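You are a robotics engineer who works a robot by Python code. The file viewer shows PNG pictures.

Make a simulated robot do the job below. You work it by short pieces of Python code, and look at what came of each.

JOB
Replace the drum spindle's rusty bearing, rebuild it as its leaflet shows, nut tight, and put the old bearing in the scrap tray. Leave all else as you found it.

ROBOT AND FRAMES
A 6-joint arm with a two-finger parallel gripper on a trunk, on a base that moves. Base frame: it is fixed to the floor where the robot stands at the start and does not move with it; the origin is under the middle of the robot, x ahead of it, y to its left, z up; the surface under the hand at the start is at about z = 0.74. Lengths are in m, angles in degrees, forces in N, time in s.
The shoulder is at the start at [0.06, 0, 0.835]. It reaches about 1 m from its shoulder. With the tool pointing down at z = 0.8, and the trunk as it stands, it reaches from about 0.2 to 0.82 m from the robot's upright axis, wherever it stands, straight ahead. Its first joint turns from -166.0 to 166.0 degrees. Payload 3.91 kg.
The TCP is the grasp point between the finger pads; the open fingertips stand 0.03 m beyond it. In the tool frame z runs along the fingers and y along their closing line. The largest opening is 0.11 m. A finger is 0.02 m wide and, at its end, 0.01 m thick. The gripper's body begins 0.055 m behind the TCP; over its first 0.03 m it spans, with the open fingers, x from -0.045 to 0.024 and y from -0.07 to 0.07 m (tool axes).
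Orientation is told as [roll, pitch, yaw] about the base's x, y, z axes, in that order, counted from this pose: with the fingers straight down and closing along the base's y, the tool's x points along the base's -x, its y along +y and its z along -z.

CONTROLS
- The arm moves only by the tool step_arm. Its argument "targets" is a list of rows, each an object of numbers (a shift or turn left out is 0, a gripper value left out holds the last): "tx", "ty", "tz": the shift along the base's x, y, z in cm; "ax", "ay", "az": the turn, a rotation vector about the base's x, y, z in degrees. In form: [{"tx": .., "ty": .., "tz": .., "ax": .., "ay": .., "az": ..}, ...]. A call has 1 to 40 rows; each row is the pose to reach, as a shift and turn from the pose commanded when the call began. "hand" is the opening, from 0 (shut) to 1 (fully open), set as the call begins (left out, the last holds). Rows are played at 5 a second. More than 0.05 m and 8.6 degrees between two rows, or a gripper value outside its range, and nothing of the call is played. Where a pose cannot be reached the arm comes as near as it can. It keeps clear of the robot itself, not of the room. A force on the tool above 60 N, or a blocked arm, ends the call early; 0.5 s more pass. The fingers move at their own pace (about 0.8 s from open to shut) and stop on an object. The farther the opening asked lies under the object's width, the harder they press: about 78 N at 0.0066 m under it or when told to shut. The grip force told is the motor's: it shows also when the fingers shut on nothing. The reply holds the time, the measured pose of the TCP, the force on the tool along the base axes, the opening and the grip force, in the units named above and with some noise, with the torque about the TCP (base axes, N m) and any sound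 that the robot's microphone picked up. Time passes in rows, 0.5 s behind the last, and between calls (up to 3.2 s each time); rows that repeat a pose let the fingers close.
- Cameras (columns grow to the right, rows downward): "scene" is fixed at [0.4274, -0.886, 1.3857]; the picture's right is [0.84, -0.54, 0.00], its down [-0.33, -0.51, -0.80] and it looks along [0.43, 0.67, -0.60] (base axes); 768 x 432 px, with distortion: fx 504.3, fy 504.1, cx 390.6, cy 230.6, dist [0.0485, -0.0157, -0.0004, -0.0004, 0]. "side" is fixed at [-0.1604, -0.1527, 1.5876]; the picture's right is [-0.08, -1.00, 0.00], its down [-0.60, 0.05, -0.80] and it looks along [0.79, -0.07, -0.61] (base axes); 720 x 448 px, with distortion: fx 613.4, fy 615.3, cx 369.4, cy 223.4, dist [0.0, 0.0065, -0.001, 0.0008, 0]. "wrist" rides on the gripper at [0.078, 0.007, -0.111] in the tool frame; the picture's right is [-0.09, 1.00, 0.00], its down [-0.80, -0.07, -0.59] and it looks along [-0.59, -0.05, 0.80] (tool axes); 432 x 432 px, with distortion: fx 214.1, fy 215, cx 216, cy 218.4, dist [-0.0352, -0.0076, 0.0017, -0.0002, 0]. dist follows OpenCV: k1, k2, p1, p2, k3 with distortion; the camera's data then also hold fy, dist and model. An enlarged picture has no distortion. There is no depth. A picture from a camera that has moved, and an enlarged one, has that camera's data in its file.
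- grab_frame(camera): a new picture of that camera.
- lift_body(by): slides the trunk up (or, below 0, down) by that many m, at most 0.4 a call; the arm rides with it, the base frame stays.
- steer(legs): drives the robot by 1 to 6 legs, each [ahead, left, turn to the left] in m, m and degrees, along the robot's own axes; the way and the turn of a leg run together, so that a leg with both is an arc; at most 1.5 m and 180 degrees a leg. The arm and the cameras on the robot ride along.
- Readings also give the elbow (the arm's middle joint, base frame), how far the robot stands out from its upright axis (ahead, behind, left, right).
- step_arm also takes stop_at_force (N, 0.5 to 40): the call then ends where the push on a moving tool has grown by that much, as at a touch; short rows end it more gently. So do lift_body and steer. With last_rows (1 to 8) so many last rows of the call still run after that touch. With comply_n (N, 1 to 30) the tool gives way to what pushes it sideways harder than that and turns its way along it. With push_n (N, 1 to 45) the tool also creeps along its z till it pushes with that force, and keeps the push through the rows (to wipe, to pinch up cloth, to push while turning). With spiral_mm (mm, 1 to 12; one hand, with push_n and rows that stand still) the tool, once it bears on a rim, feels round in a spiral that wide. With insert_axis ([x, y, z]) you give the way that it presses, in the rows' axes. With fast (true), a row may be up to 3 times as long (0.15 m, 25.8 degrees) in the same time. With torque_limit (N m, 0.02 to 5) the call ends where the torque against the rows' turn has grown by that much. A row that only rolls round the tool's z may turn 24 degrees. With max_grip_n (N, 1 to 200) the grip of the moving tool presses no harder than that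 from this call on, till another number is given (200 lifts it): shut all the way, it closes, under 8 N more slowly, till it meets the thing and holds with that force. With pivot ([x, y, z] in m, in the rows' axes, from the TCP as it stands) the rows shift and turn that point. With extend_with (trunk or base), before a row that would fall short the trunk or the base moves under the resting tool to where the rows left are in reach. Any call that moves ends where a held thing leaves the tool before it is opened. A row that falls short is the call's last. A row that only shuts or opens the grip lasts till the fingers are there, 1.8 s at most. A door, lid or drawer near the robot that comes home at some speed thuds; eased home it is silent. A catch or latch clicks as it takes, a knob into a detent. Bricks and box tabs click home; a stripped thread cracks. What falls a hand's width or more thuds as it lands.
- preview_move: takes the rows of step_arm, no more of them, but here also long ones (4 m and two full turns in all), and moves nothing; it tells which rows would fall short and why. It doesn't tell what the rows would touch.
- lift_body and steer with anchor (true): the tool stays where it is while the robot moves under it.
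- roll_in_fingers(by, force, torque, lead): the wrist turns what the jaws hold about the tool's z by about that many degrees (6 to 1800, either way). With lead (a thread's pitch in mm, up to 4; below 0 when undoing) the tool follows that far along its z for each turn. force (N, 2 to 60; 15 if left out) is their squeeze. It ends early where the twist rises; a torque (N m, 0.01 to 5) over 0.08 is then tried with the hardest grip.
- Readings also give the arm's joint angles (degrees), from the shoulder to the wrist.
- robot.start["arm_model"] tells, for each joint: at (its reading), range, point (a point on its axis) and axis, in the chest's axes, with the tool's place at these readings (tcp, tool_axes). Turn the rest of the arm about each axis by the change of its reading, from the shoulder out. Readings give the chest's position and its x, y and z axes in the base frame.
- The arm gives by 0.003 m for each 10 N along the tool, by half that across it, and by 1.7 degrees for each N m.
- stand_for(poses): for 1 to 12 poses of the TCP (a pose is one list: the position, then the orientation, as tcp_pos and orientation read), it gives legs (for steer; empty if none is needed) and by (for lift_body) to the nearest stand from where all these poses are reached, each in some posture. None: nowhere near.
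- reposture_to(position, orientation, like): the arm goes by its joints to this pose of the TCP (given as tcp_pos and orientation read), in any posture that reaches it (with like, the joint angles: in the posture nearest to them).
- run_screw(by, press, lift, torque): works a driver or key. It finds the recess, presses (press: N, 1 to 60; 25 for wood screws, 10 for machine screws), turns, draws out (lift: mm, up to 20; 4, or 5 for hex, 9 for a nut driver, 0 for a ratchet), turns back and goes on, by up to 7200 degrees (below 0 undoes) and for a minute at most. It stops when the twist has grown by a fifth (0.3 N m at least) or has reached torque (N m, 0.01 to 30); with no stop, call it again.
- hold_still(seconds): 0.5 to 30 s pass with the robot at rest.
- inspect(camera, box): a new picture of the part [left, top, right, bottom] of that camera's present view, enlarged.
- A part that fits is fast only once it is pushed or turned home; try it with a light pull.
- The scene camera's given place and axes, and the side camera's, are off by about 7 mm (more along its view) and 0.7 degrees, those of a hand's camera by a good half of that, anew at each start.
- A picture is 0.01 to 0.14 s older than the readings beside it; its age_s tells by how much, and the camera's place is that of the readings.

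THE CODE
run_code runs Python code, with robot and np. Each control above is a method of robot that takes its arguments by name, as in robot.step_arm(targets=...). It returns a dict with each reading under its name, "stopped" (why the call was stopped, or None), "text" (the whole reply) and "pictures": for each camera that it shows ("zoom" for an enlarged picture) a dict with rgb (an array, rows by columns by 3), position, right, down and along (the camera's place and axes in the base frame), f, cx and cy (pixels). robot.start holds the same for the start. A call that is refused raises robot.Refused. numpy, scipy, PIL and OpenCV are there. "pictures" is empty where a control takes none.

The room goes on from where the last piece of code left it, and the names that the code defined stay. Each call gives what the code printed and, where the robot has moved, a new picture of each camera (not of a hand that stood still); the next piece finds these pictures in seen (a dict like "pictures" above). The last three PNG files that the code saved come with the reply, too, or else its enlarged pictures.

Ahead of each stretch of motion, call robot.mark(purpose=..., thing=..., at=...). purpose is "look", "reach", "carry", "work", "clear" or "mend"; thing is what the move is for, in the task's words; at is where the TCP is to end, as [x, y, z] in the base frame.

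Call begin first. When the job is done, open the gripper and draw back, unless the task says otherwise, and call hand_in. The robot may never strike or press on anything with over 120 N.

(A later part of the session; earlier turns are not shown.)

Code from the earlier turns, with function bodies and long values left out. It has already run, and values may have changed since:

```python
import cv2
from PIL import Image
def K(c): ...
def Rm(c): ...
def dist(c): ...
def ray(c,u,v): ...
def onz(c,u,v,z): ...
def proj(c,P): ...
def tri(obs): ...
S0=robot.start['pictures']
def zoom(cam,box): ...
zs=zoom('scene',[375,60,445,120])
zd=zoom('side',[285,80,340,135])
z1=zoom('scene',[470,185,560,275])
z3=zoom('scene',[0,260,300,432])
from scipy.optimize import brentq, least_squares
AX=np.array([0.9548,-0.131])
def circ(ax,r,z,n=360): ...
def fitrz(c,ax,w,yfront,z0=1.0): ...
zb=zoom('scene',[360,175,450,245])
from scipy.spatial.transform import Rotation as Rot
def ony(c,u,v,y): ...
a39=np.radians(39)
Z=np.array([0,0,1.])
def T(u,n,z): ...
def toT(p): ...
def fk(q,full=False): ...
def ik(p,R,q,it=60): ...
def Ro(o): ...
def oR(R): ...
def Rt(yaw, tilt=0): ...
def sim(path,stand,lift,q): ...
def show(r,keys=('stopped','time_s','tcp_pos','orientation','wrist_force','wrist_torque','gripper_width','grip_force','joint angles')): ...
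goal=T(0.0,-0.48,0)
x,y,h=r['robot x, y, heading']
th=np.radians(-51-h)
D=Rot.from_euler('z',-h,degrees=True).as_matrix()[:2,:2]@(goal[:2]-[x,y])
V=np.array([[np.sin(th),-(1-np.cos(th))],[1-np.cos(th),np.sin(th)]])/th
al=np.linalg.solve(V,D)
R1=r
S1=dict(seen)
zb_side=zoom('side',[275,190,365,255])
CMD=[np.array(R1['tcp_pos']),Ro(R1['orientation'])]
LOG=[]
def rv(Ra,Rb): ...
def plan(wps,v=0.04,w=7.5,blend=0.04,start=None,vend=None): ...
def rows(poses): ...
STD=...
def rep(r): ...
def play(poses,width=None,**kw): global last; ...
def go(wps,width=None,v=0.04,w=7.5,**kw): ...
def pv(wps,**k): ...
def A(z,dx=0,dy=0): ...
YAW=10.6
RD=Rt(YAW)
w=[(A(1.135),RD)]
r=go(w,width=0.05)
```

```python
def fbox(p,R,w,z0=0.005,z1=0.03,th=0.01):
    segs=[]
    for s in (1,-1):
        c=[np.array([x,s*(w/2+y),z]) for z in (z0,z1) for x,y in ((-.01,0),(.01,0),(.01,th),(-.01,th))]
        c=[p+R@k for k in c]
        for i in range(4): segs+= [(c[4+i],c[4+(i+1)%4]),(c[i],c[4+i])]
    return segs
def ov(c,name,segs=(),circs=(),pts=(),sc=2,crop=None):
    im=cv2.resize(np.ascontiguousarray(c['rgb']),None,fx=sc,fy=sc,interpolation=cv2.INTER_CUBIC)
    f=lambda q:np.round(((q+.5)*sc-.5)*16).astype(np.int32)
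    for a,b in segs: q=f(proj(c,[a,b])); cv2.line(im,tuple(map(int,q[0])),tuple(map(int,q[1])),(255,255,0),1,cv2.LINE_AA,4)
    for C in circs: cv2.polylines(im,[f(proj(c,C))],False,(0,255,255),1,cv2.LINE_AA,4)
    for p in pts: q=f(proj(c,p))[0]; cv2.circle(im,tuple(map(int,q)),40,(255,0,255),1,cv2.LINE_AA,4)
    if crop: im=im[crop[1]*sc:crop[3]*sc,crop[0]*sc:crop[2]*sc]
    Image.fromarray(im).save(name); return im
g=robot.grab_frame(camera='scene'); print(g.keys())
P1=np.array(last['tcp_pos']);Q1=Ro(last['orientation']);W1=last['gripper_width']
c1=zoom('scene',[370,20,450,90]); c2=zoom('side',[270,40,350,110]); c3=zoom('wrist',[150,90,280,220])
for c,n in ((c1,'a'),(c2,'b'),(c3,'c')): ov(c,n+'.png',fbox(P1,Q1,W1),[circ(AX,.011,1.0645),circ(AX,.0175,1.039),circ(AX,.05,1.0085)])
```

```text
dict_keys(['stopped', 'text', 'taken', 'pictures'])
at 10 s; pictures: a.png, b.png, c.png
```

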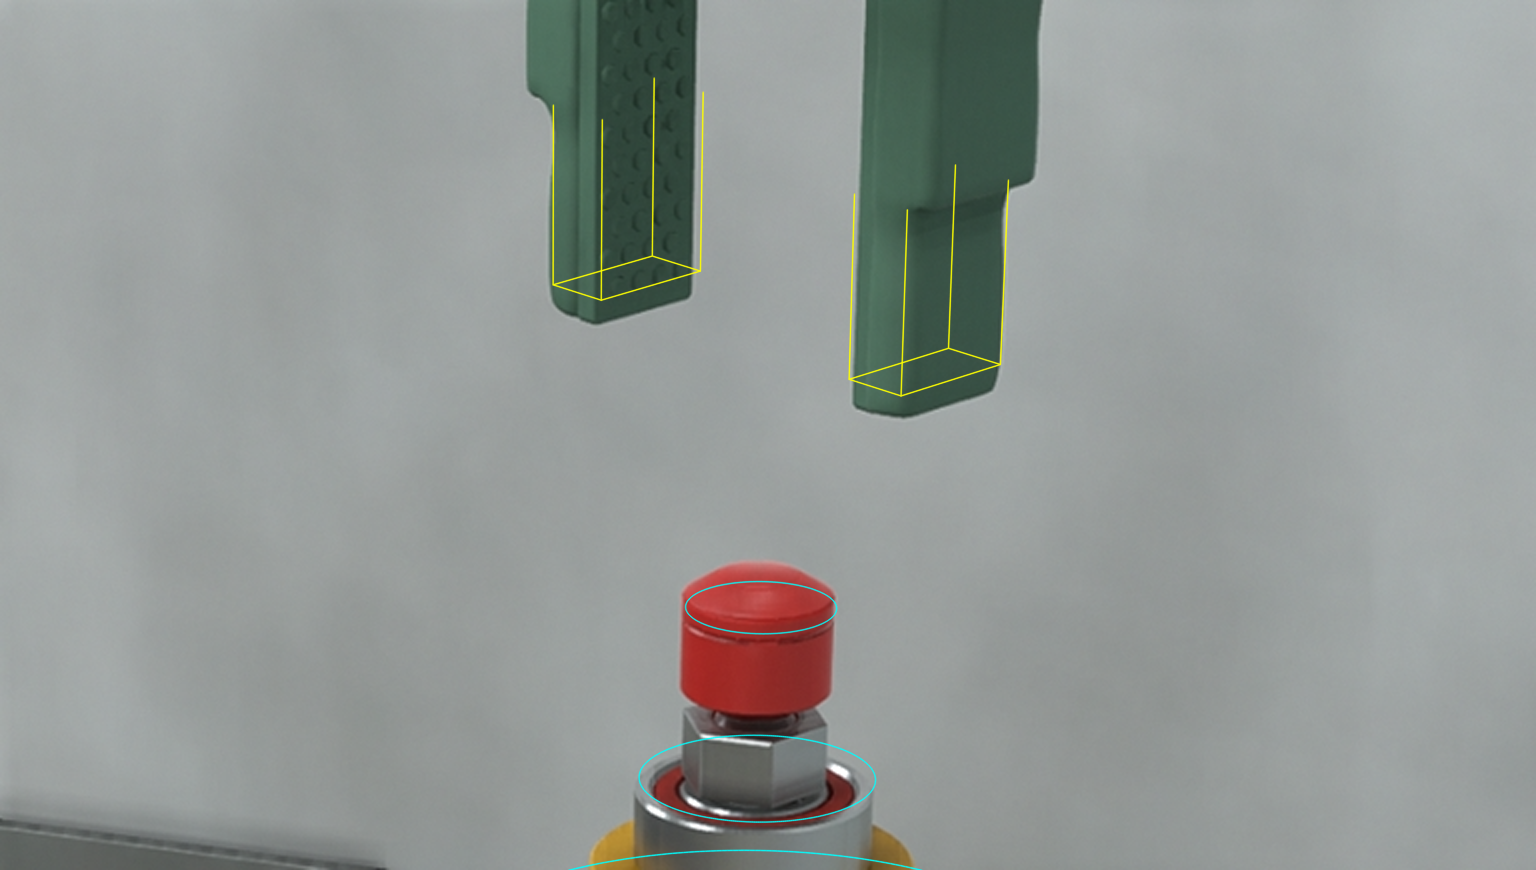

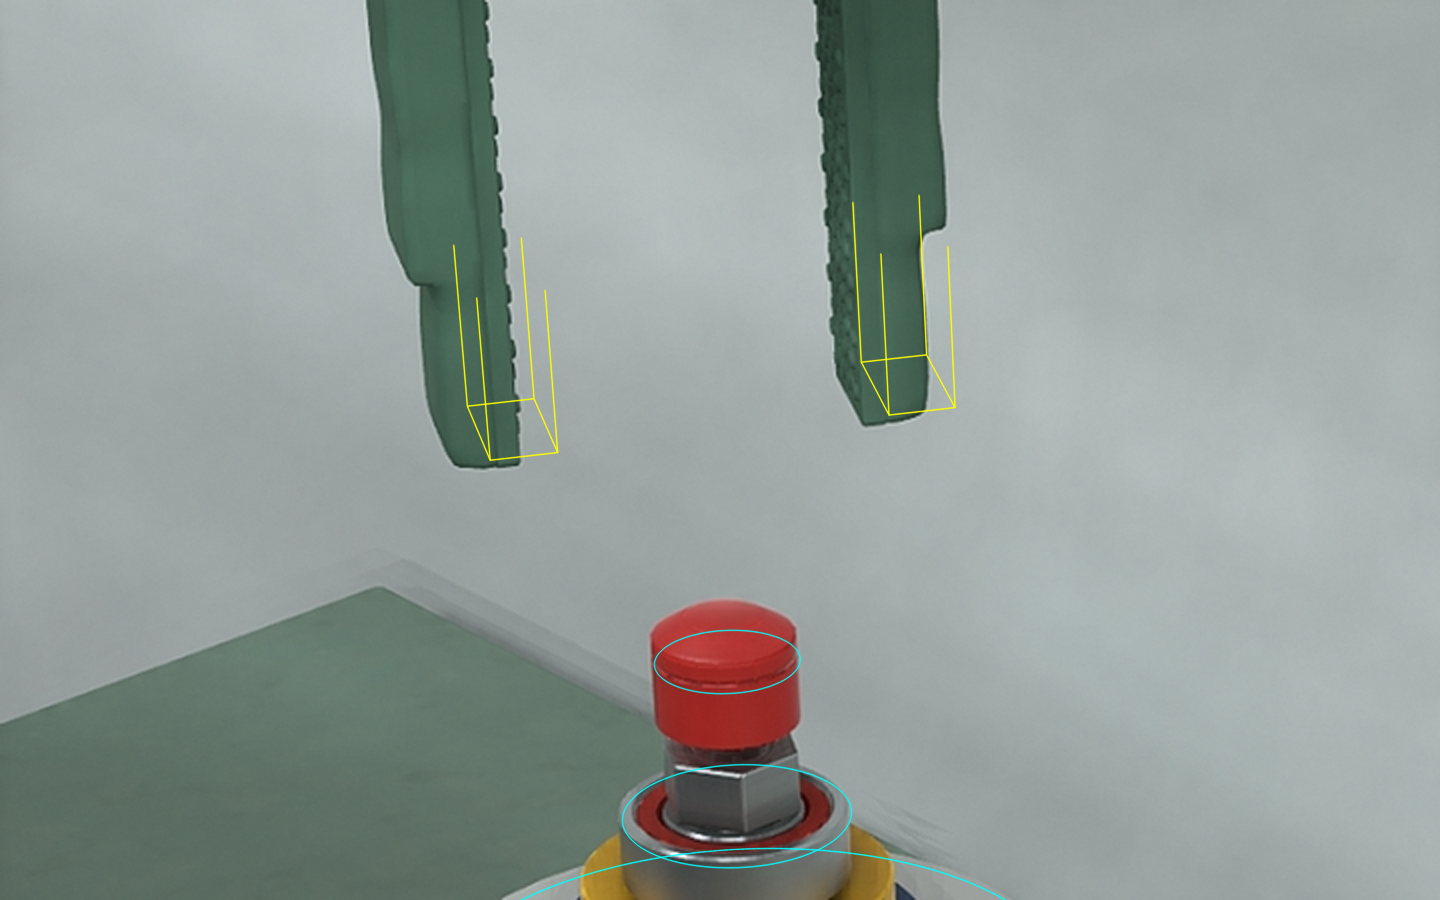

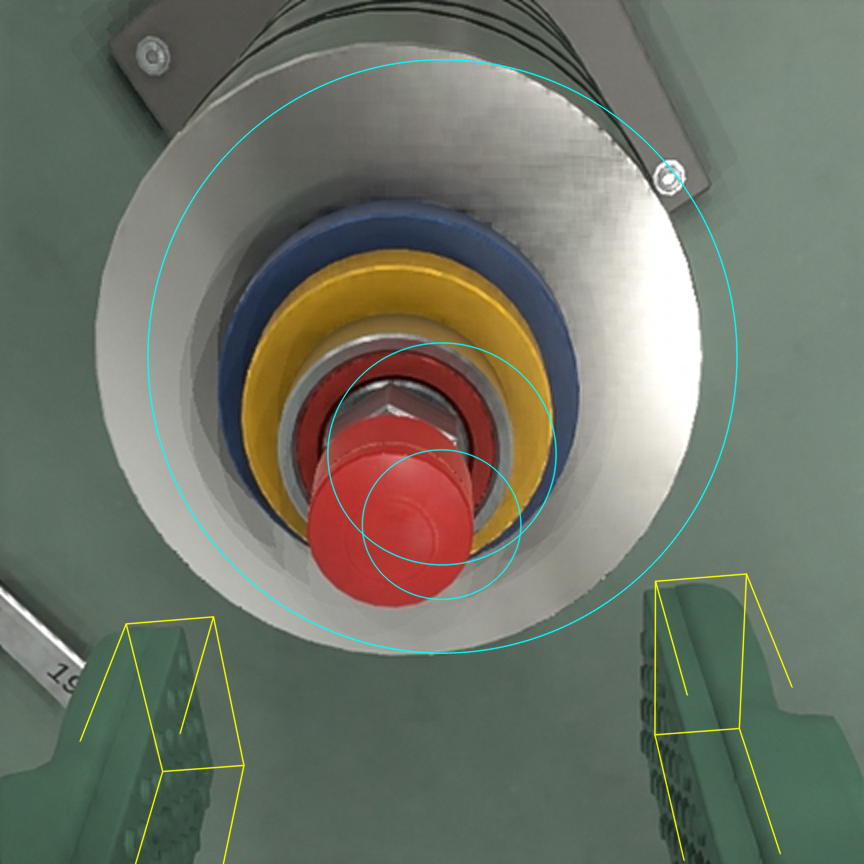

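```python
S2=dict(seen)
c4=zoom('wrist',[155,40,275,160]); c5=zoom('wrist',[0,20,180,200])
def up(c,box,name,sc=6):
    im=cv2.resize(c['rgb'][box[1]:box[3],box[0]:box[2]],None,fx=sc,fy=sc,interpolation=cv2.INTER_CUBIC); Image.fromarray(im).save(name)
ov(c4,'a.png'); ov(c5,'b.png'); up(S1['wrist'],[210,0,432,190],'c.png',5)
```

```text
at 10 s; pictures: a.png, b.png, c.png
```

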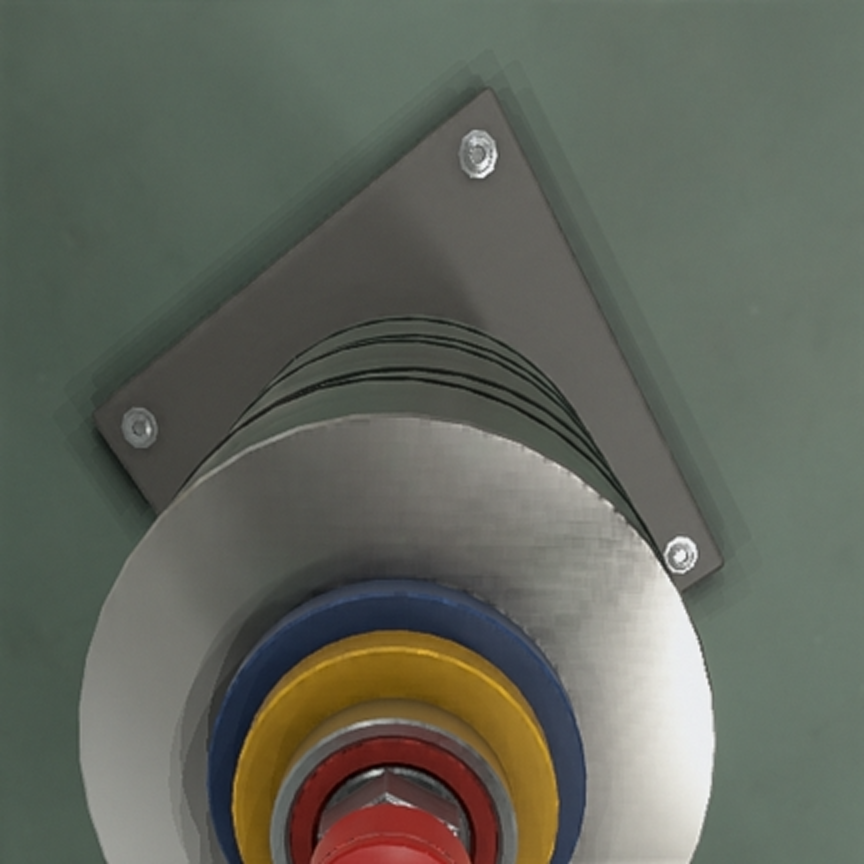

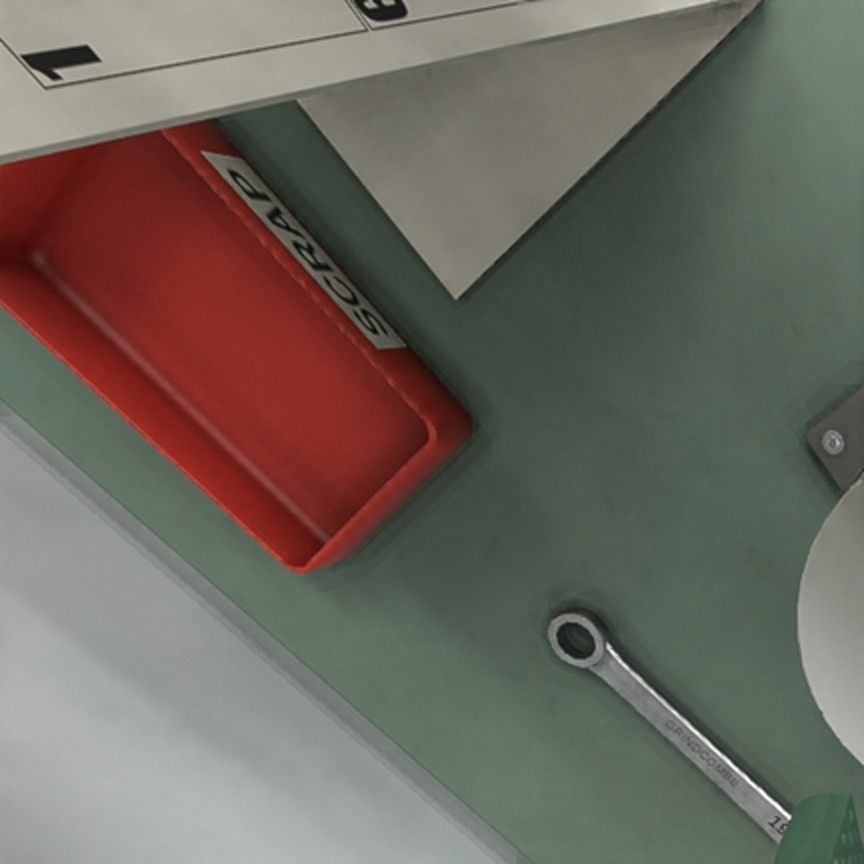

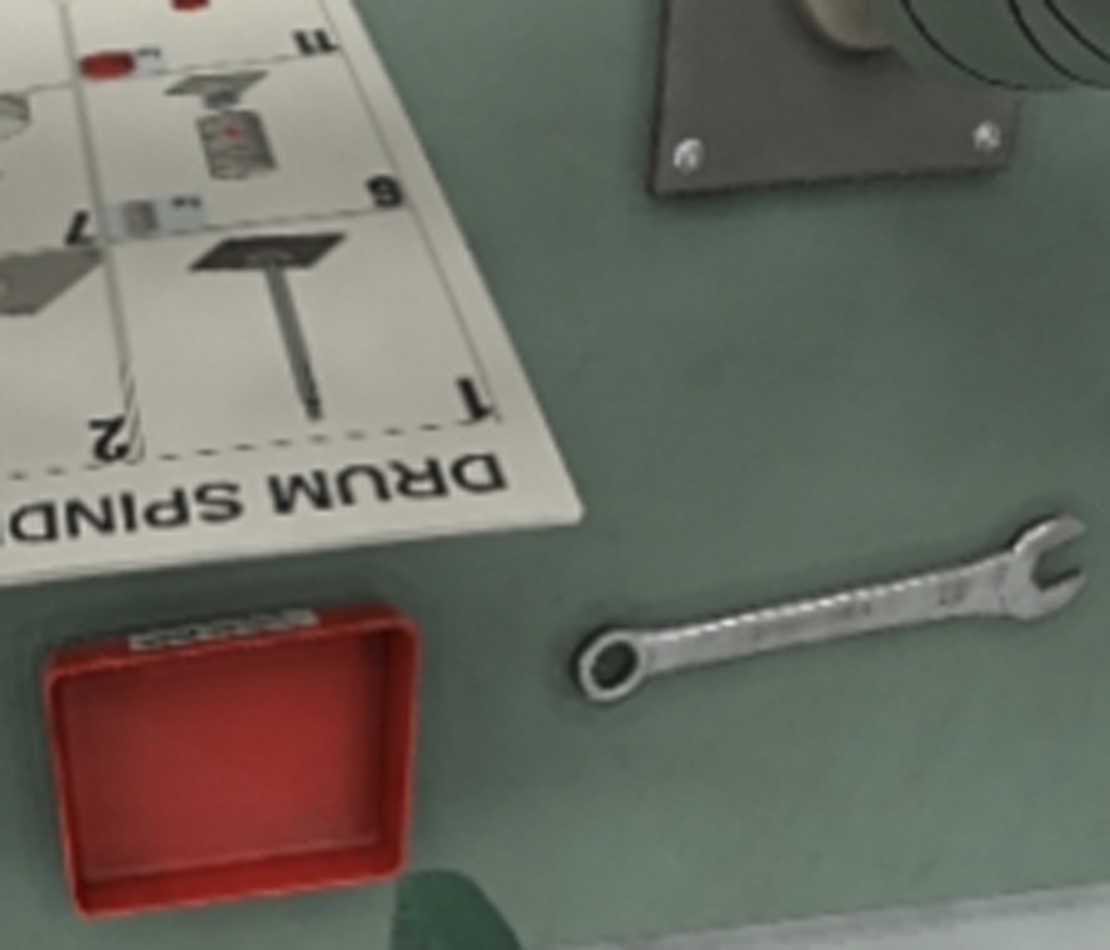

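```python
def h(u,v,s=2,o=(0,0)): return ((u+.5)/s-.5+o[0],(v+.5)/s-.5+o[1])
def corr(c,cam,X):
    d=X[{'scene':0,'side':6,'wrist':12}[cam]:][:6]; R=Rm(c); R2=Rot.from_rotvec(d[3:]).as_matrix()@R
    o=dict(c); o['position']=np.array(c['position'])+R.T@d[:3]; o['right'],o['down'],o['along']=R2; return o
PO=[] # (cam,c,name,uv,sigma in px)
def po(cam,c,name,uv,s): PO.append((cam,c,name,np.array(uv,float),s))
for n,uv in dict(smm=(170,301),spm=(278,125),spp=(586,180),smp=(502,367)).items(): po('scene',zb,n,uv,2)
for n,uv in dict(spm=(90,214),smm=(322,380),smp=(603,222)).items(): po('side',zb_side,n,uv,2)
for n,uv in dict(smp=(139,428),smm=(477,153),spm=(680,554)).items(): po('wrist',c4,n,h(*uv),1.5)
po('wrist',S1['wrist'],'smp',h(688,155,5,(210,0)),.8); po('wrist',S1['wrist'],'spp',h(986,136,5,(210,0)),.8)
po('wrist',S1['wrist'],'ring',h(611,667,5,(210,0)),.8); po('wrist',c5,'ring',h(576,640),1.5); po('scene',z1,'ring',(383,329),2.5)
po('wrist',c5,'lfoot',h(456,298),1.5); po('scene',S0['scene'],'lfoot',(463,294),1)
po('wrist',S1['wrist'],'ltop',h(582,513,5,(210,0)),1); po('scene',S0['scene'],'ltop',(451.5,164.5),1); po('side',S1['side'],'ltop',(429.5,134.5),1)
po('scene',z3,'nb',(694,150),2); po('side',S0['side'],'nb',(398.6,337.3),.7)
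TO=[('scene',c1,(1,1),h(597,324)),('scene',c1,(-1,1),h(692,297)),('scene',c1,(1,-1),h(853,406)),('side',c2,(1,1),h(520,465)),('side',c2,(1,-1),h(863,427)),('side',c2,(-1,-1),h(836,376)),('wrist',c3,(1,-1),h(181,628)),('wrist',c3,(1,1),h(645,592))]
TO=[t+(P1,Q1,W1) for t in TO]
CO=[]
def co(cam,c,name,s=1,**k):
    for a,b in k.items(): CO.append((cam,c,name,a,(b+.5)/s-.5))
co('wrist',c3,'drum',2,L=95,R=702,T=43,B=655); co('wrist',c3,'blue',2,L=220,R=580,T=213); co('wrist',c3,'yel',2,L=241,R=553,T=265); co('wrist',c3,'brg',2,L=278,R=514,T=333); co('wrist',c3,'cap',2,L=308,R=473,B=606)
co('scene',zs,'drum',L=179,R=567,B=362); co('scene',zs,'blue',L=261,R=487,B=292); co('scene',zs,'yel',L=281,R=469,B=250); co('scene',zs,'brg',L=307,R=445,B=194); co('scene',zs,'cap',L=335,R=423,B=76); co('scene',zs,'capb',B=128,L=334,R=422)
co('side',zd,'drum',L=149,R=560,B=398); co('side',zd,'blue',L=233,R=472,B=322); co('side',zd,'yel',L=251,R=451,B=275); co('side',zd,'brg',L=275,R=421,B=220); co('side',zd,'cap',L=295,R=388,B=97); co('side',zd,'capb',B=150,L=298,R=390)
co('scene',zb,'boss',L=300,B=275); co('scene',zb,'rust',L=336,R=436,B=199); co('scene',zb,'rustb',B=225,L=336,R=436); co('scene',zb,'drumb',L=242,R=540,B=140); co('scene',zb,'pulb',L=307,R=468,B=181)
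co('side',zb_side,'boss',L=253,R=438,B=257); co('side',zb_side,'rust',L=288,R=398,B=181); co('side',zb_side,'rustb',B=205,L=290,R=397); co('side',zb_side,'drumb',L=175,R=494,B=122); co('side',zb_side,'pulb',L=253,R=427,B=161)
CN=dict(drum=(.05,1.01),blue=(.029,1.019),yel=(.024,1.028),brg=(.0175,1.039),cap=(.011,1.068),capb=(.011,1.054),boss=(.03,.756),rust=(.0175,.78),rustb=(.0175,.77),drumb=(.05,.82),pulb=(.028,.79))
PN=dict(ring=(1.05,-.37,.75),lfoot=(.9,-.4,.742),ltop=(.88,-.358,.99),nb=(.59,-.273,.751))
def unpack(X):
    k=18; ax=X[k:k+2]; scr=X[k+2:k+5]; fg=X[k+5:k+8]; k+=8
    C={n:X[k+2*i:k+2*i+2] for i,n in enumerate(CN)}; k+=2*len(CN)
    P={n:X[k+3*i:k+3*i+3] for i,n in enumerate(PN)}
    uu=np.array([np.cos(scr[0]),np.sin(scr[0]),0]); nn=np.array([np.sin(scr[0]),-np.cos(scr[0]),0])
    for n,(a,b) in dict(smm=(-1,-1),spm=(1,-1),spp=(1,1),smp=(-1,1)).items(): P[n]=np.r_[ax,scr[2]]+scr[1]*(a*uu+b*nn)
    return ax,scr,fg,C,P
def res(X):
    ax,scr,fg,C,P=unpack(X); o=[]
    for k,(a,b) in enumerate(((.006,.5),(.006,.5),(.003,.3))): o+=list(X[6*k:6*k+3]/a)+list(X[6*k+3:6*k+6]/np.radians(b))
    o+=[(fg[0]-.0095)/.0007,fg[1]/.001,(fg[2]-.03)/.0003]
    for cam,c,n,uv,s in PO: o+=list((proj(corr(c,cam,X),P[n])[0]-uv)/s)
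    for cam,c,(a,b),uv,p,R,w in TO: o+=list((proj(corr(c,cam,X),p+R@np.array([a*fg[0],b*(w/2+fg[1]),fg[2]]))[0]-uv)/1.5)
    for cam,c,n,a,v in CO:
        q=proj(corr(c,cam,X),circ(ax,C[n][0],C[n][1],120)); o.append(({'L':q[:,0].min(),'R':q[:,0].max(),'T':q[:,1].min(),'B':q[:,1].max()}[a]-v)/1.3)
    o.append((P['nb'][2]-scr[2])/.003)
    return np.array(o)
X0=np.r_[np.zeros(18),AX,a39,.058,.752,.0095,0,.03,np.ravel(list(CN.values())),np.ravel(list(PN.values()))]
sol=least_squares(res,X0,x_scale=0.01,loss='soft_l1'); X=sol.x
ax,scr,fg,C,P=unpack(X); print('rms',np.sqrt(np.mean(res(X)**2)),np.round(res(X),1))
print(X[:18].reshape(3,6)*[1000,1000,1000,57.3,57.3,57.3]); print(ax,scr,fg); print(C); print(P)
print(np.sqrt(np.diag(np.linalg.inv(sol.jac.T@sol.jac)))[18:30])
```

```text
rms 0.4236021273387559 [-0.9 -0.5  0.7 -0.2 -0.8  0.3  0.2  0.   0.2 -0.3 -0.3  0.2  0.6 -0.3  0.5 -0.2 -0.6 -0.6  0.2  0.8 -0.1  0.4 -0.1  0.5 -0.2  0.5  0.6  0.   0.1  0.4 -0.2
  0.2 -0.  -0.1 -0.   0.2 -0.1 -0.1 -0.3  0.4 -0.5  0.1  0.6  0.3  0.4  0.2  0.2 -0.1  0.1 -0.2  0.1 -0.2  0.3 -0.6  0.1 -0.4 -0.   0.4 -0.4 -0.6  0.1  0.1
 -0.4  0.2  0.3 -0.4  0.  -0.3 -0.2  0.3  0.6  0.2 -0.2  0.1 -0.2  0.3 -0.2  0.8  0.3 -0.5 -0.4  0.3  0.3 -0.3  0.1 -0.8 -0.3  0.   0.4 -0.2 -0.3 -0.1 -0.2
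  0.3  0.1  0.1  0.2  0.  -0.1  0.1 -0.  -0.2  0.8 -0.4  0.2 -0.6 -0.1  0.3  0.6  0.2  0.3 -0.9 -0.3 -0.1 -0.3 -0.1 -0.4 -0.1  0.  -0.1 -0.7 -0.2 -0.7  0.5
 -0.1 -0.1 -0.5  0.2 -0.2  1.3  0.3  0.3  0.6  0.1 -1.   0.2  0.6  1.3 -0.1  0.2 -0.5 -0.1 -1.5 -0.1  0.2 -0.1  0.1 -0.   0.   0.9 -0.3 -0.8 -1.   0.1 -0.1
  0.6 -0.1  0.8 -0.  -0.1  0.1 -0.1 -0.2]
[[-5.1487 -3.0369  4.0994 -0.1199 -0.4136  0.1686]
 [ 1.2628  0.265   1.2633 -0.1291 -0.1749  0.0898]
 [ 1.7162 -1.0195  1.5535 -0.0482 -0.1876 -0.194 ]]
[ 0.952  -0.1355] [0.6771 0.0589 0.7516] [0.0096 0.0008 0.03  ]
{'drum': array([0.0499, 1.0136]), 'blue': array([0.0289, 1.0228]), 'yel': array([0.024 , 1.0322]), 'brg': array([0.0175, 1.0437]), 'cap': array([0.0109, 1.0715]), 'capb': array([0.011 , 1.0584]), 'boss': array([0.0299, 0.758 ]), 'rust': array([0.0175, 0.78  ]), 'rustb': array([0.0174, 0.7698]), 'drumb': array([0.0502, 0.8261]), 'pulb': array([0.0277, 0.7949])}
{'ring': array([ 1.0559, -0.3665,  0.7531]), 'lfoot': array([ 0.9014, -0.3944,  0.7442]), 'ltop': array([ 0.8778, -0.3605,  1.0039]), 'nb': array([ 0.5926, -0.2744,  0.751 ]), 'smm': array([ 0.8691, -0.1265,  0.7516]), 'spm': array([ 0.961 , -0.0526,  0.7516]), 'spp': array([ 1.0348, -0.1445,  0.7516]), 'smp': array([ 0.943 , -0.2183,  0.7516])}
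[0.0004 0.0002 0.004  0.0002 0.0012 0.0003 0.0002 0.0003 0.0002 0.0006 0.0002 0.0006]
at 10 s; pictures: none, as the robot has not moved
```

```python
AX=ax.copy(); XC=X.copy()
def cz(cam,box): return corr(zoom(cam,box),cam,XC)
OFF=np.array([-0.0007,0,0])   # the reading stands this much beyond the command
def hold(n=1): return [(CMD[0].copy(),CMD[1].copy())]*n
robot.mark(purpose='reach',thing='red cap',at=A(1.089).tolist())
r=go([(A(1.089)+OFF,RD)],width=0.036,v=0.025)
r=play(hold(1),width=0.0,max_grip_n=40)
c1=cz('scene',[375,40,445,110]); c2=cz('side',[280,65,340,125]); c3=cz('wrist',[160,130,270,240])
```

```text
t=11.8 p=[0.9513, -0.1342, 1.0898] o=[0.0, 0.0, 10.6] F=[0.9, -0.4, -0.4] M=[-0.01, 0.0, -0.01] w=0.0356 g=0.1 err(mm)=[0.  1.3 0.8]  {"joints allow a turn about the tool's z of": [220.0, -110.0]}
t=13.4 p=[0.9526, -0.1345, 1.0888] o=[-0.5, 0.1, 10.5] F=[-0.7, -5.7, 0.8] M=[-0.06, 0.02, -0.03] w=0.0207 g=38.5 err(mm)=[ 1.3  1.  -0.2]  {'mean force': [0.09, -2.48, 0.92], "joints allow a turn about the tool's z of": [220.0, -110.0]}
at 13 s; pictures: scene, wrist, side, 035_zoom.png, 036_zoom.png, 037_zoom.png
```

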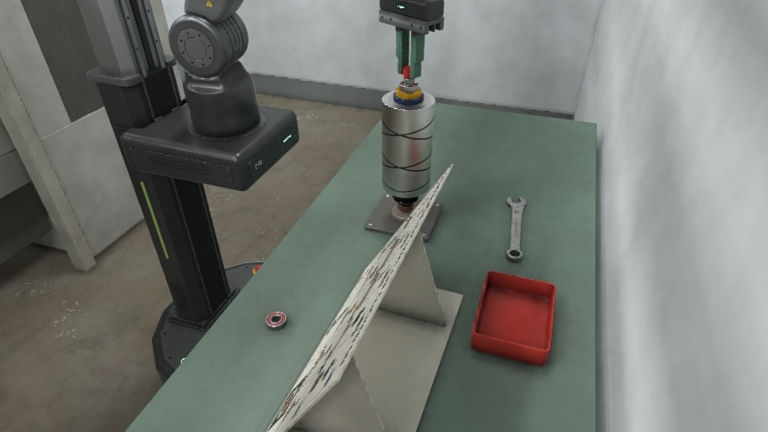

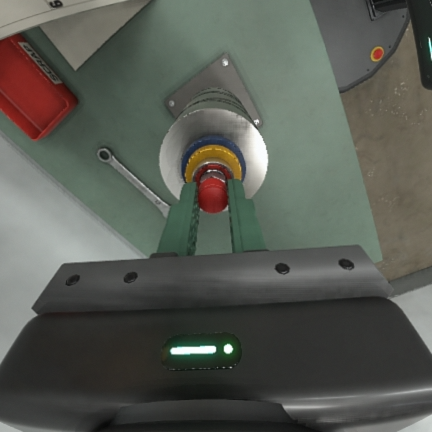

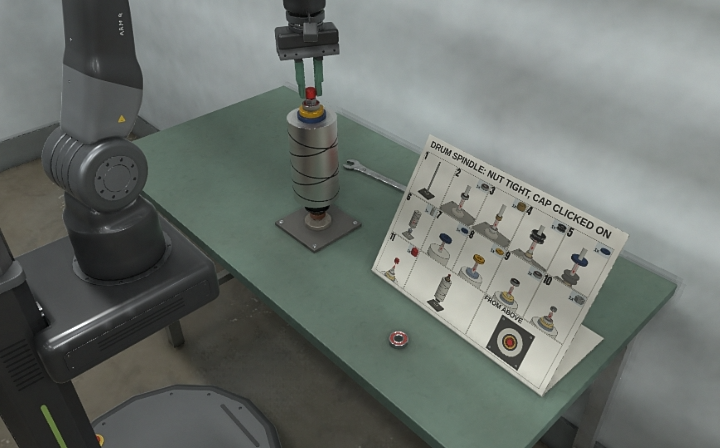

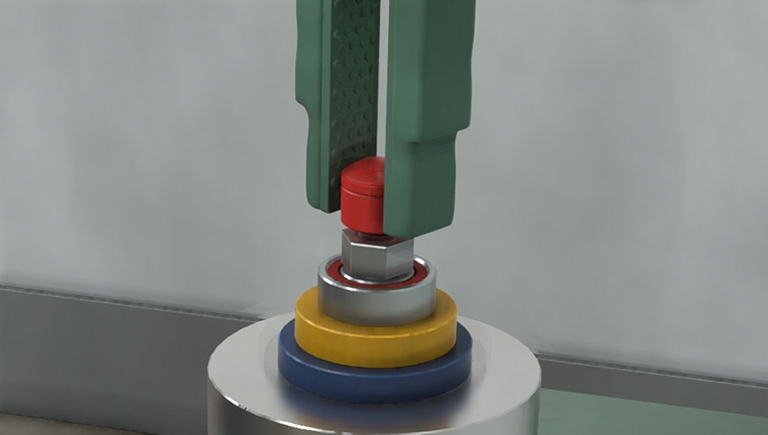

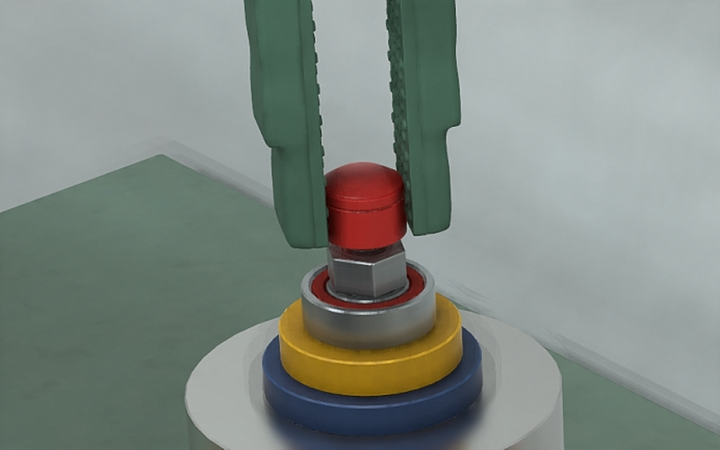

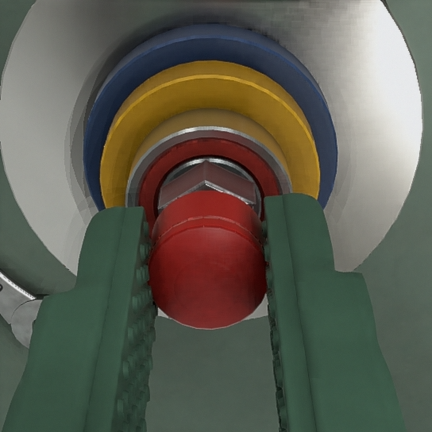

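```python
CMD[0]=CMD[0]+np.array([0.001,0.001,0])
print(CMD[0])
robot.mark(purpose='work',thing='red cap',at=A(1.122).tolist())
r=go([(A(1.090),RD,0.002),(A(1.100),RD,0.004),(A(1.122),RD,0.012)])
print(r['text'])
c1=cz('scene',[375,35,445,105]); c2=cz('side',[280,60,340,120]); c3=cz('wrist',[160,130,270,240])
```

```text
[ 0.9523 -0.1345  1.089 ]
t=15.3 p=[0.9516, -0.1358, 1.1206] o=[-0.1, 0.1, 10.5] F=[-0.2, -0.2, 0.2] M=[-0.01, -0.01, 0.05] w=0.0211 g=38.7 err(mm)=[-0.4 -0.3 -1.4]  {"joints allow a turn about the tool's z of": [220.0, -110.0], 'heard': 'pop'}
time_s: 15.3
tcp_pos: [0.9516, -0.1358, 1.1206]
orientation: [-0.1, 0.1, 10.5]
wrist_force: [-0.2, -0.2, 0.2]
wrist_torque: [-0.01, -0.01, 0.05]
gripper_width: 0.0211
grip_force: 38.7
joint angles: [-7.4, 19.5, 0.0, 90.5, -0.2, 69.8, -54.7]
elbow: [0.7629, 0.1364, 1.4968]
joints allow a turn about the tool's z of: [220.0, -110.0]
trunk travel left (down, up): [-0.49, 0.05]
robot x, y, heading: [0.662, 0.2463, -51.5]
stands out: [0.545, 0.28, 0.28, 0.28]
chest position: [0.6598, 0.2494, 1.0752]
chest axes: [[0.6207, -0.784, -0.0007], [0.784, 0.6207, -0.0001], [0.0005, -0.0005, 1.0]]
heard: pop
at 15 s; pictures: scene, wrist, side, 040_zoom.png, 041_zoom.png, 042_zoom.png
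```

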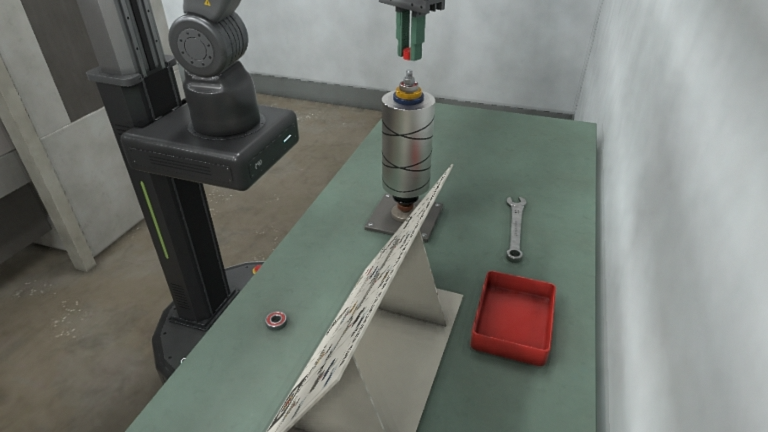

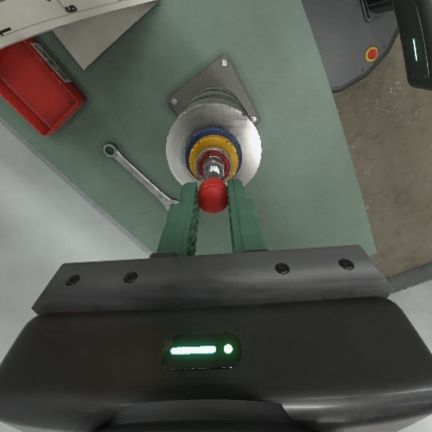

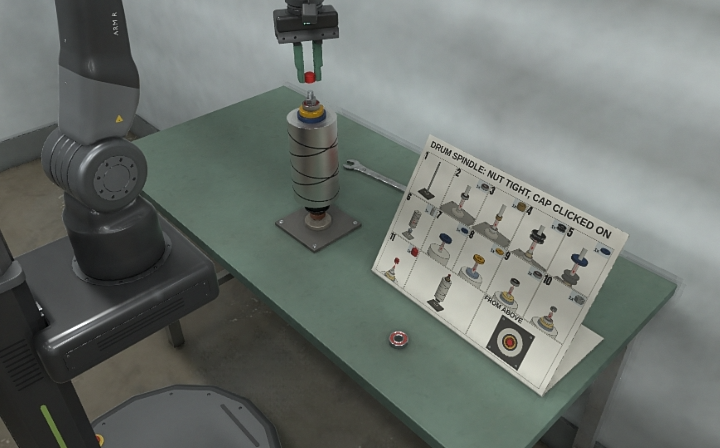

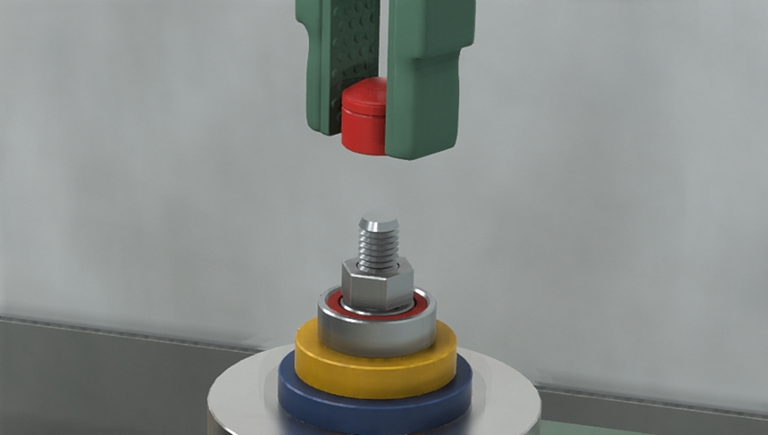

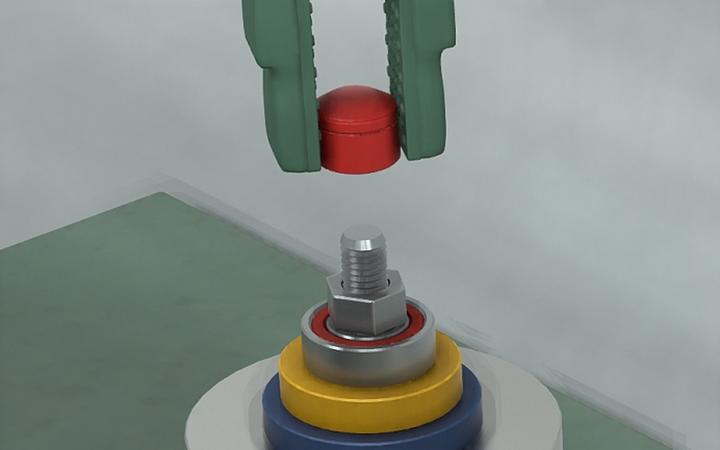

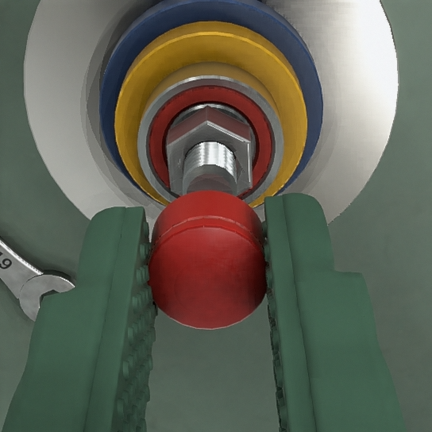

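```python
CAPV=(c1,c2,c3,dict(last))
d1=cz('scene',[392,62,426,96]); d2=cz('side',[296,84,326,114])
print(d1['f'],d2['f'])
print(fitrz(c1,AX,40,230),fitrz(c1,AX,71,281),fitrz(c2,AX,30,241),fitrz(c2,AX,45,251))
ov(d1,'a.png',circs=[circ(AX,.006,1.0675),circ(AX,.0175,1.0437)]); ov(d2,'b.png',circs=[circ(AX,.006,1.0675),circ(AX,.0175,1.0437)])
PK=dict(cap=T(.20,0.0,0),nut=T(.20,.06,0),brg=T(.26,0.0,0),yel=T(.27,.075,0),blue=T(.33,.01,0),drum=T(.23,.18,0))
def at(p,z): return np.array([p[0],p[1],z])
def touch(dz,f=3,step=0.002,**kw):
    n=int(np.ceil(abs(dz)/step)); return play([(CMD[0]+Z*dz*(i+1)/n,CMD[1]) for i in range(n)],stop_at_force=f,**kw)
w=[(at(PK['cap'],1.10),RD),(at(PK['cap'],0.80),RD),(at(PK['cap'],0.777),RD,0.02)]
pv(w)
robot.mark(purpose='carry',thing='red cap',at=at(PK['cap'],0.77).tolist())
r=go(w)
r=touch(-0.012)
```

```text
6532.3 9246.3
[0.0058 1.0666] [0.0104 1.0533] [0.0039 1.068 ] [0.0058 1.0661]
16 every row is in reach
t=18.9 p=[1.107, -0.0099, 0.7783] o=[-0.2, 0.1, 10.5] F=[-0.4, 0.4, -0.1] M=[0.03, 0.01, 0.02] w=0.0211 g=38.7 err(mm)=[-0.4 -0.3  1.3]  {"joints allow a turn about the tool's z of": [200.0, -140.0]}
t=20.3 p=[1.1074, -0.0078, 0.7714] o=[-0.1, 0.2, 10.5] F=[-0.3, 0.2, -0.2] M=[0.0, 0.03, 0.03] w=0.0211 g=38.4 err(mm)=[0. 0. 0.] STOP:stopped in row 5: the force on the tool changed by as much as was asked; the commanded pose now lies on the row's line, as far along as the tool got {"joints allow a turn about the tool's z of": [200.0, -140.0], 'stopped in row 5': "the force on the tool changed by as much as was asked; the commanded pose now lies on the row's line, as far along as the tool got"}
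at 20 s; pictures: scene, wrist, side, a.png, b.png
```

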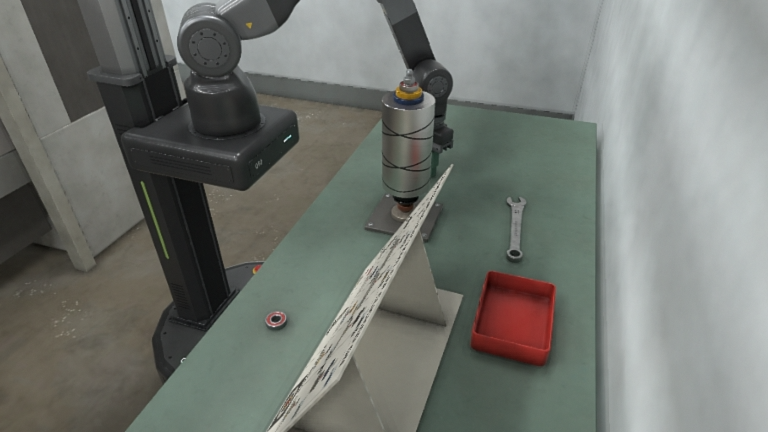

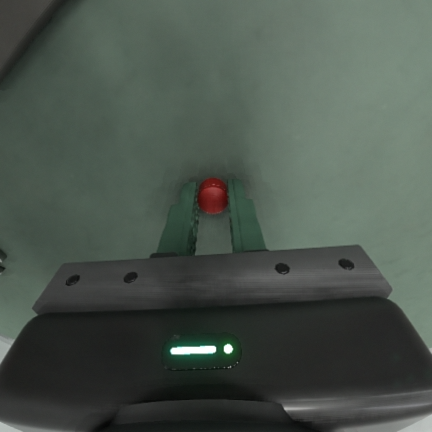

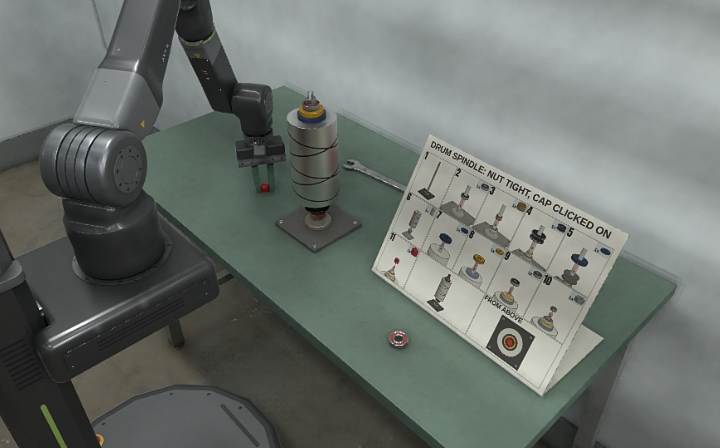

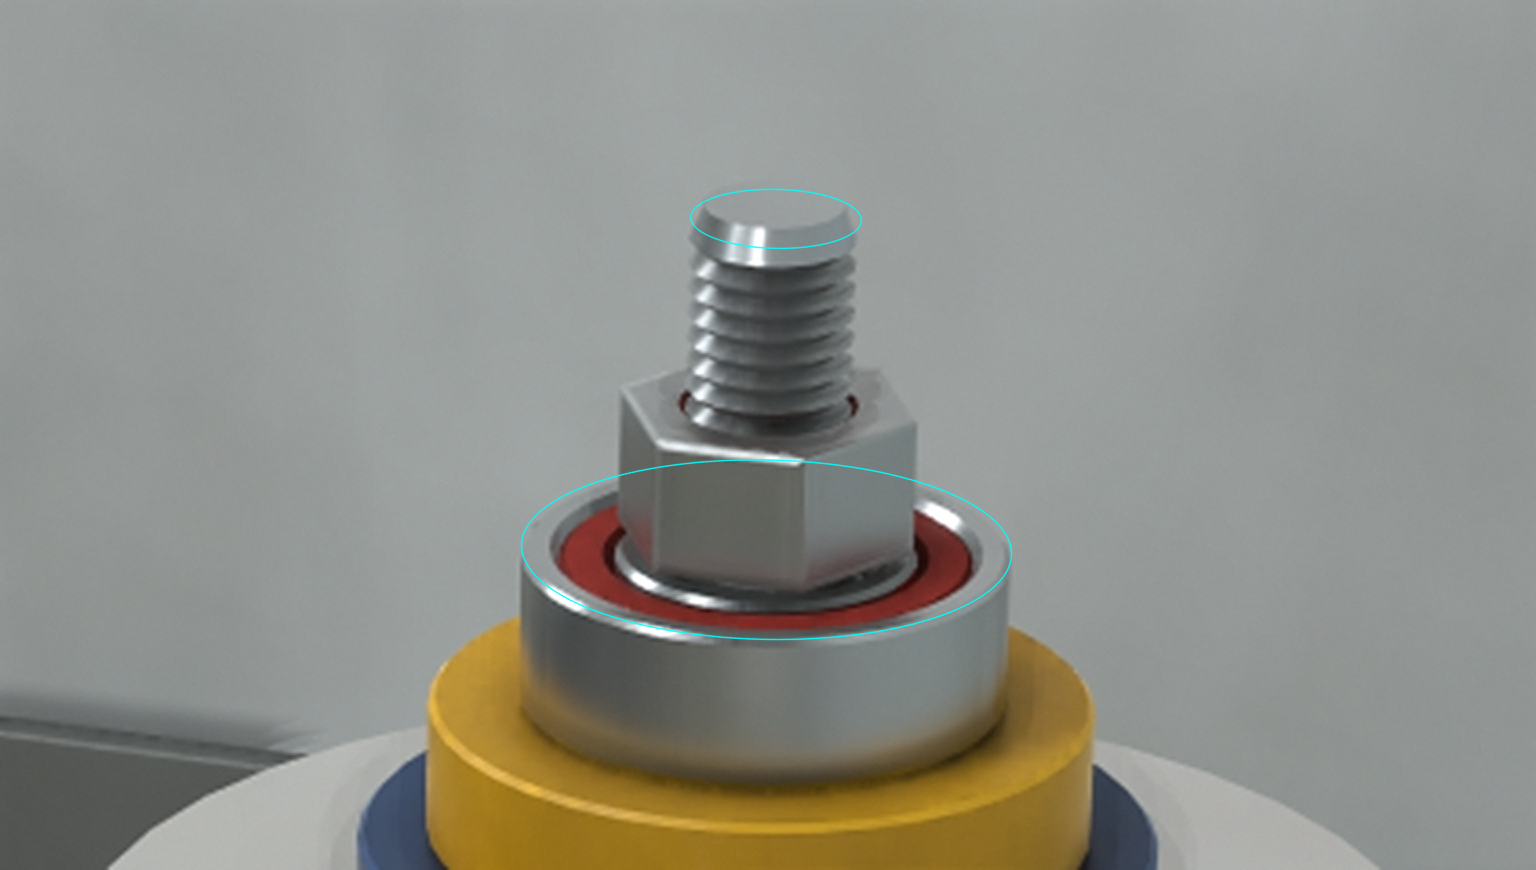

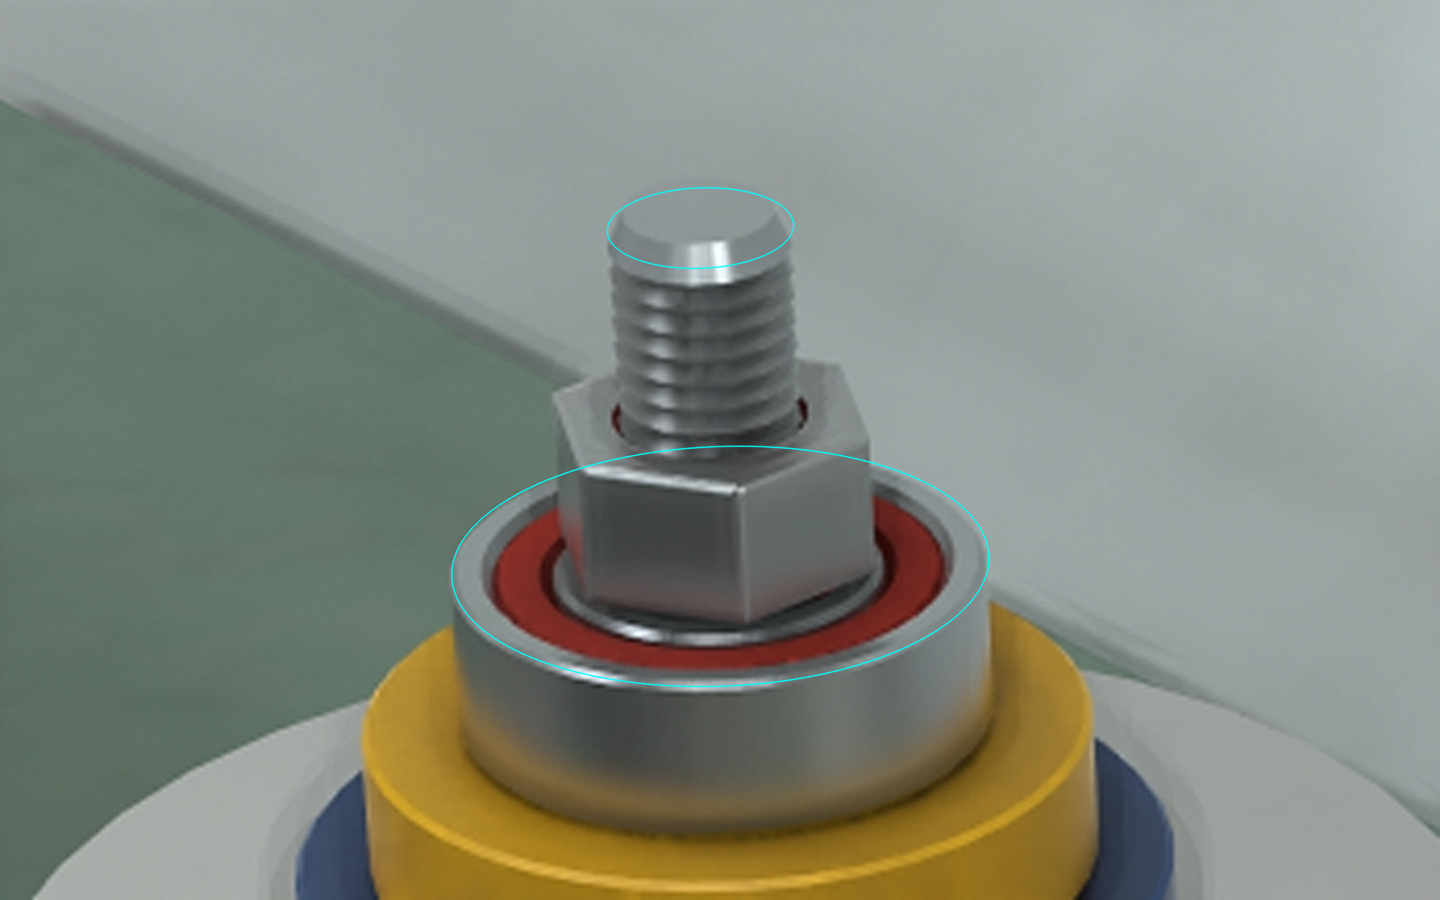

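```python
def play(poses,width=None,**kw):
    global last
    if width is not None: kw['hand']=float(np.clip(width/0.11,0,1))
    while poses:
        part,poses=poses[:40],poses[40:]
        r=robot.step_arm(targets=rows(part),**kw); last=r
        pm=np.array(r['tcp_pos']); Rr=Ro(r['orientation'])
        if 'push_n' in kw or 'comply_n' in kw:
            CMD[0],CMD[1]=pm,Rr; poses=[]
        elif r['stopped']:
            L=[tuple(CMD)]+part; best=None
            for (a,Ra),(b,Rb) in zip(L[:-1],L[1:]):
                for s in np.linspace(0,1,21):
                    p=a+(b-a)*s; R=Rot.from_rotvec(rv(Ra,Rb)*s).as_matrix()@Ra
                    e=np.linalg.norm(p-pm)**2+(0.1*np.linalg.norm(rv(R,Rr)))**2
                    if best is None or e<best[0]: best=(e,p,R)
            CMD[0],CMD[1]=best[1],best[2]; poses=[]
        else: CMD[0],CMD[1]=part[-1][0].copy(),part[-1][1].copy()
        LOG.append(r); rep(r)
    return r
STD|={"joints allow a turn about the tool's z of"}|{f'stopped in row {i}' for i in range(41)}
CMD[0]=at(PK['cap'],0.7712); CMD[1]=RD.copy()
REC={'cap':dict(zt=0.7712,zs=1.089)}
robot.mark(purpose='clear',thing='red cap',at=CMD[0].tolist())
r=play(hold(1),width=0.038)
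robot.mark(purpose='reach',thing='nut',at=A(1.075).tolist())
r=go([(at(PK['cap'],0.80),RD,0.025),(at(PK['cap'],1.12),RD),(A(1.125),RD),(A(1.095),RD,0.02),(A(1.075),RD,0.01)])
c1=cz('scene',[375,45,445,115]); c2=cz('side',[280,70,340,130]); c3=cz('wrist',[160,130,270,240])
```

```text
t=21.5 p=[1.1063, -0.0083, 0.7703] o=[-0.1, 0.2, 10.5] F=[0.3, 0.8, 0.2] M=[-0.03, 0.0, 0.0] w=0.0378 g=0.0 err(mm)=[-1.1  1.3 -0.9]  {'mean force': [0.0, -0.11, -0.25]}
t=26.4 p=[0.9503, -0.1354, 1.0763] o=[0.0, 0.0, 10.6] F=[0.6, -0.2, -0.6] M=[0.01, -0.02, 0.02] w=0.0378 g=0.0 err(mm)=[-1.7  0.1  1.3]
at 26 s; pictures: scene, wrist, side, 052_zoom.png, 053_zoom.png, 054_zoom.png
```

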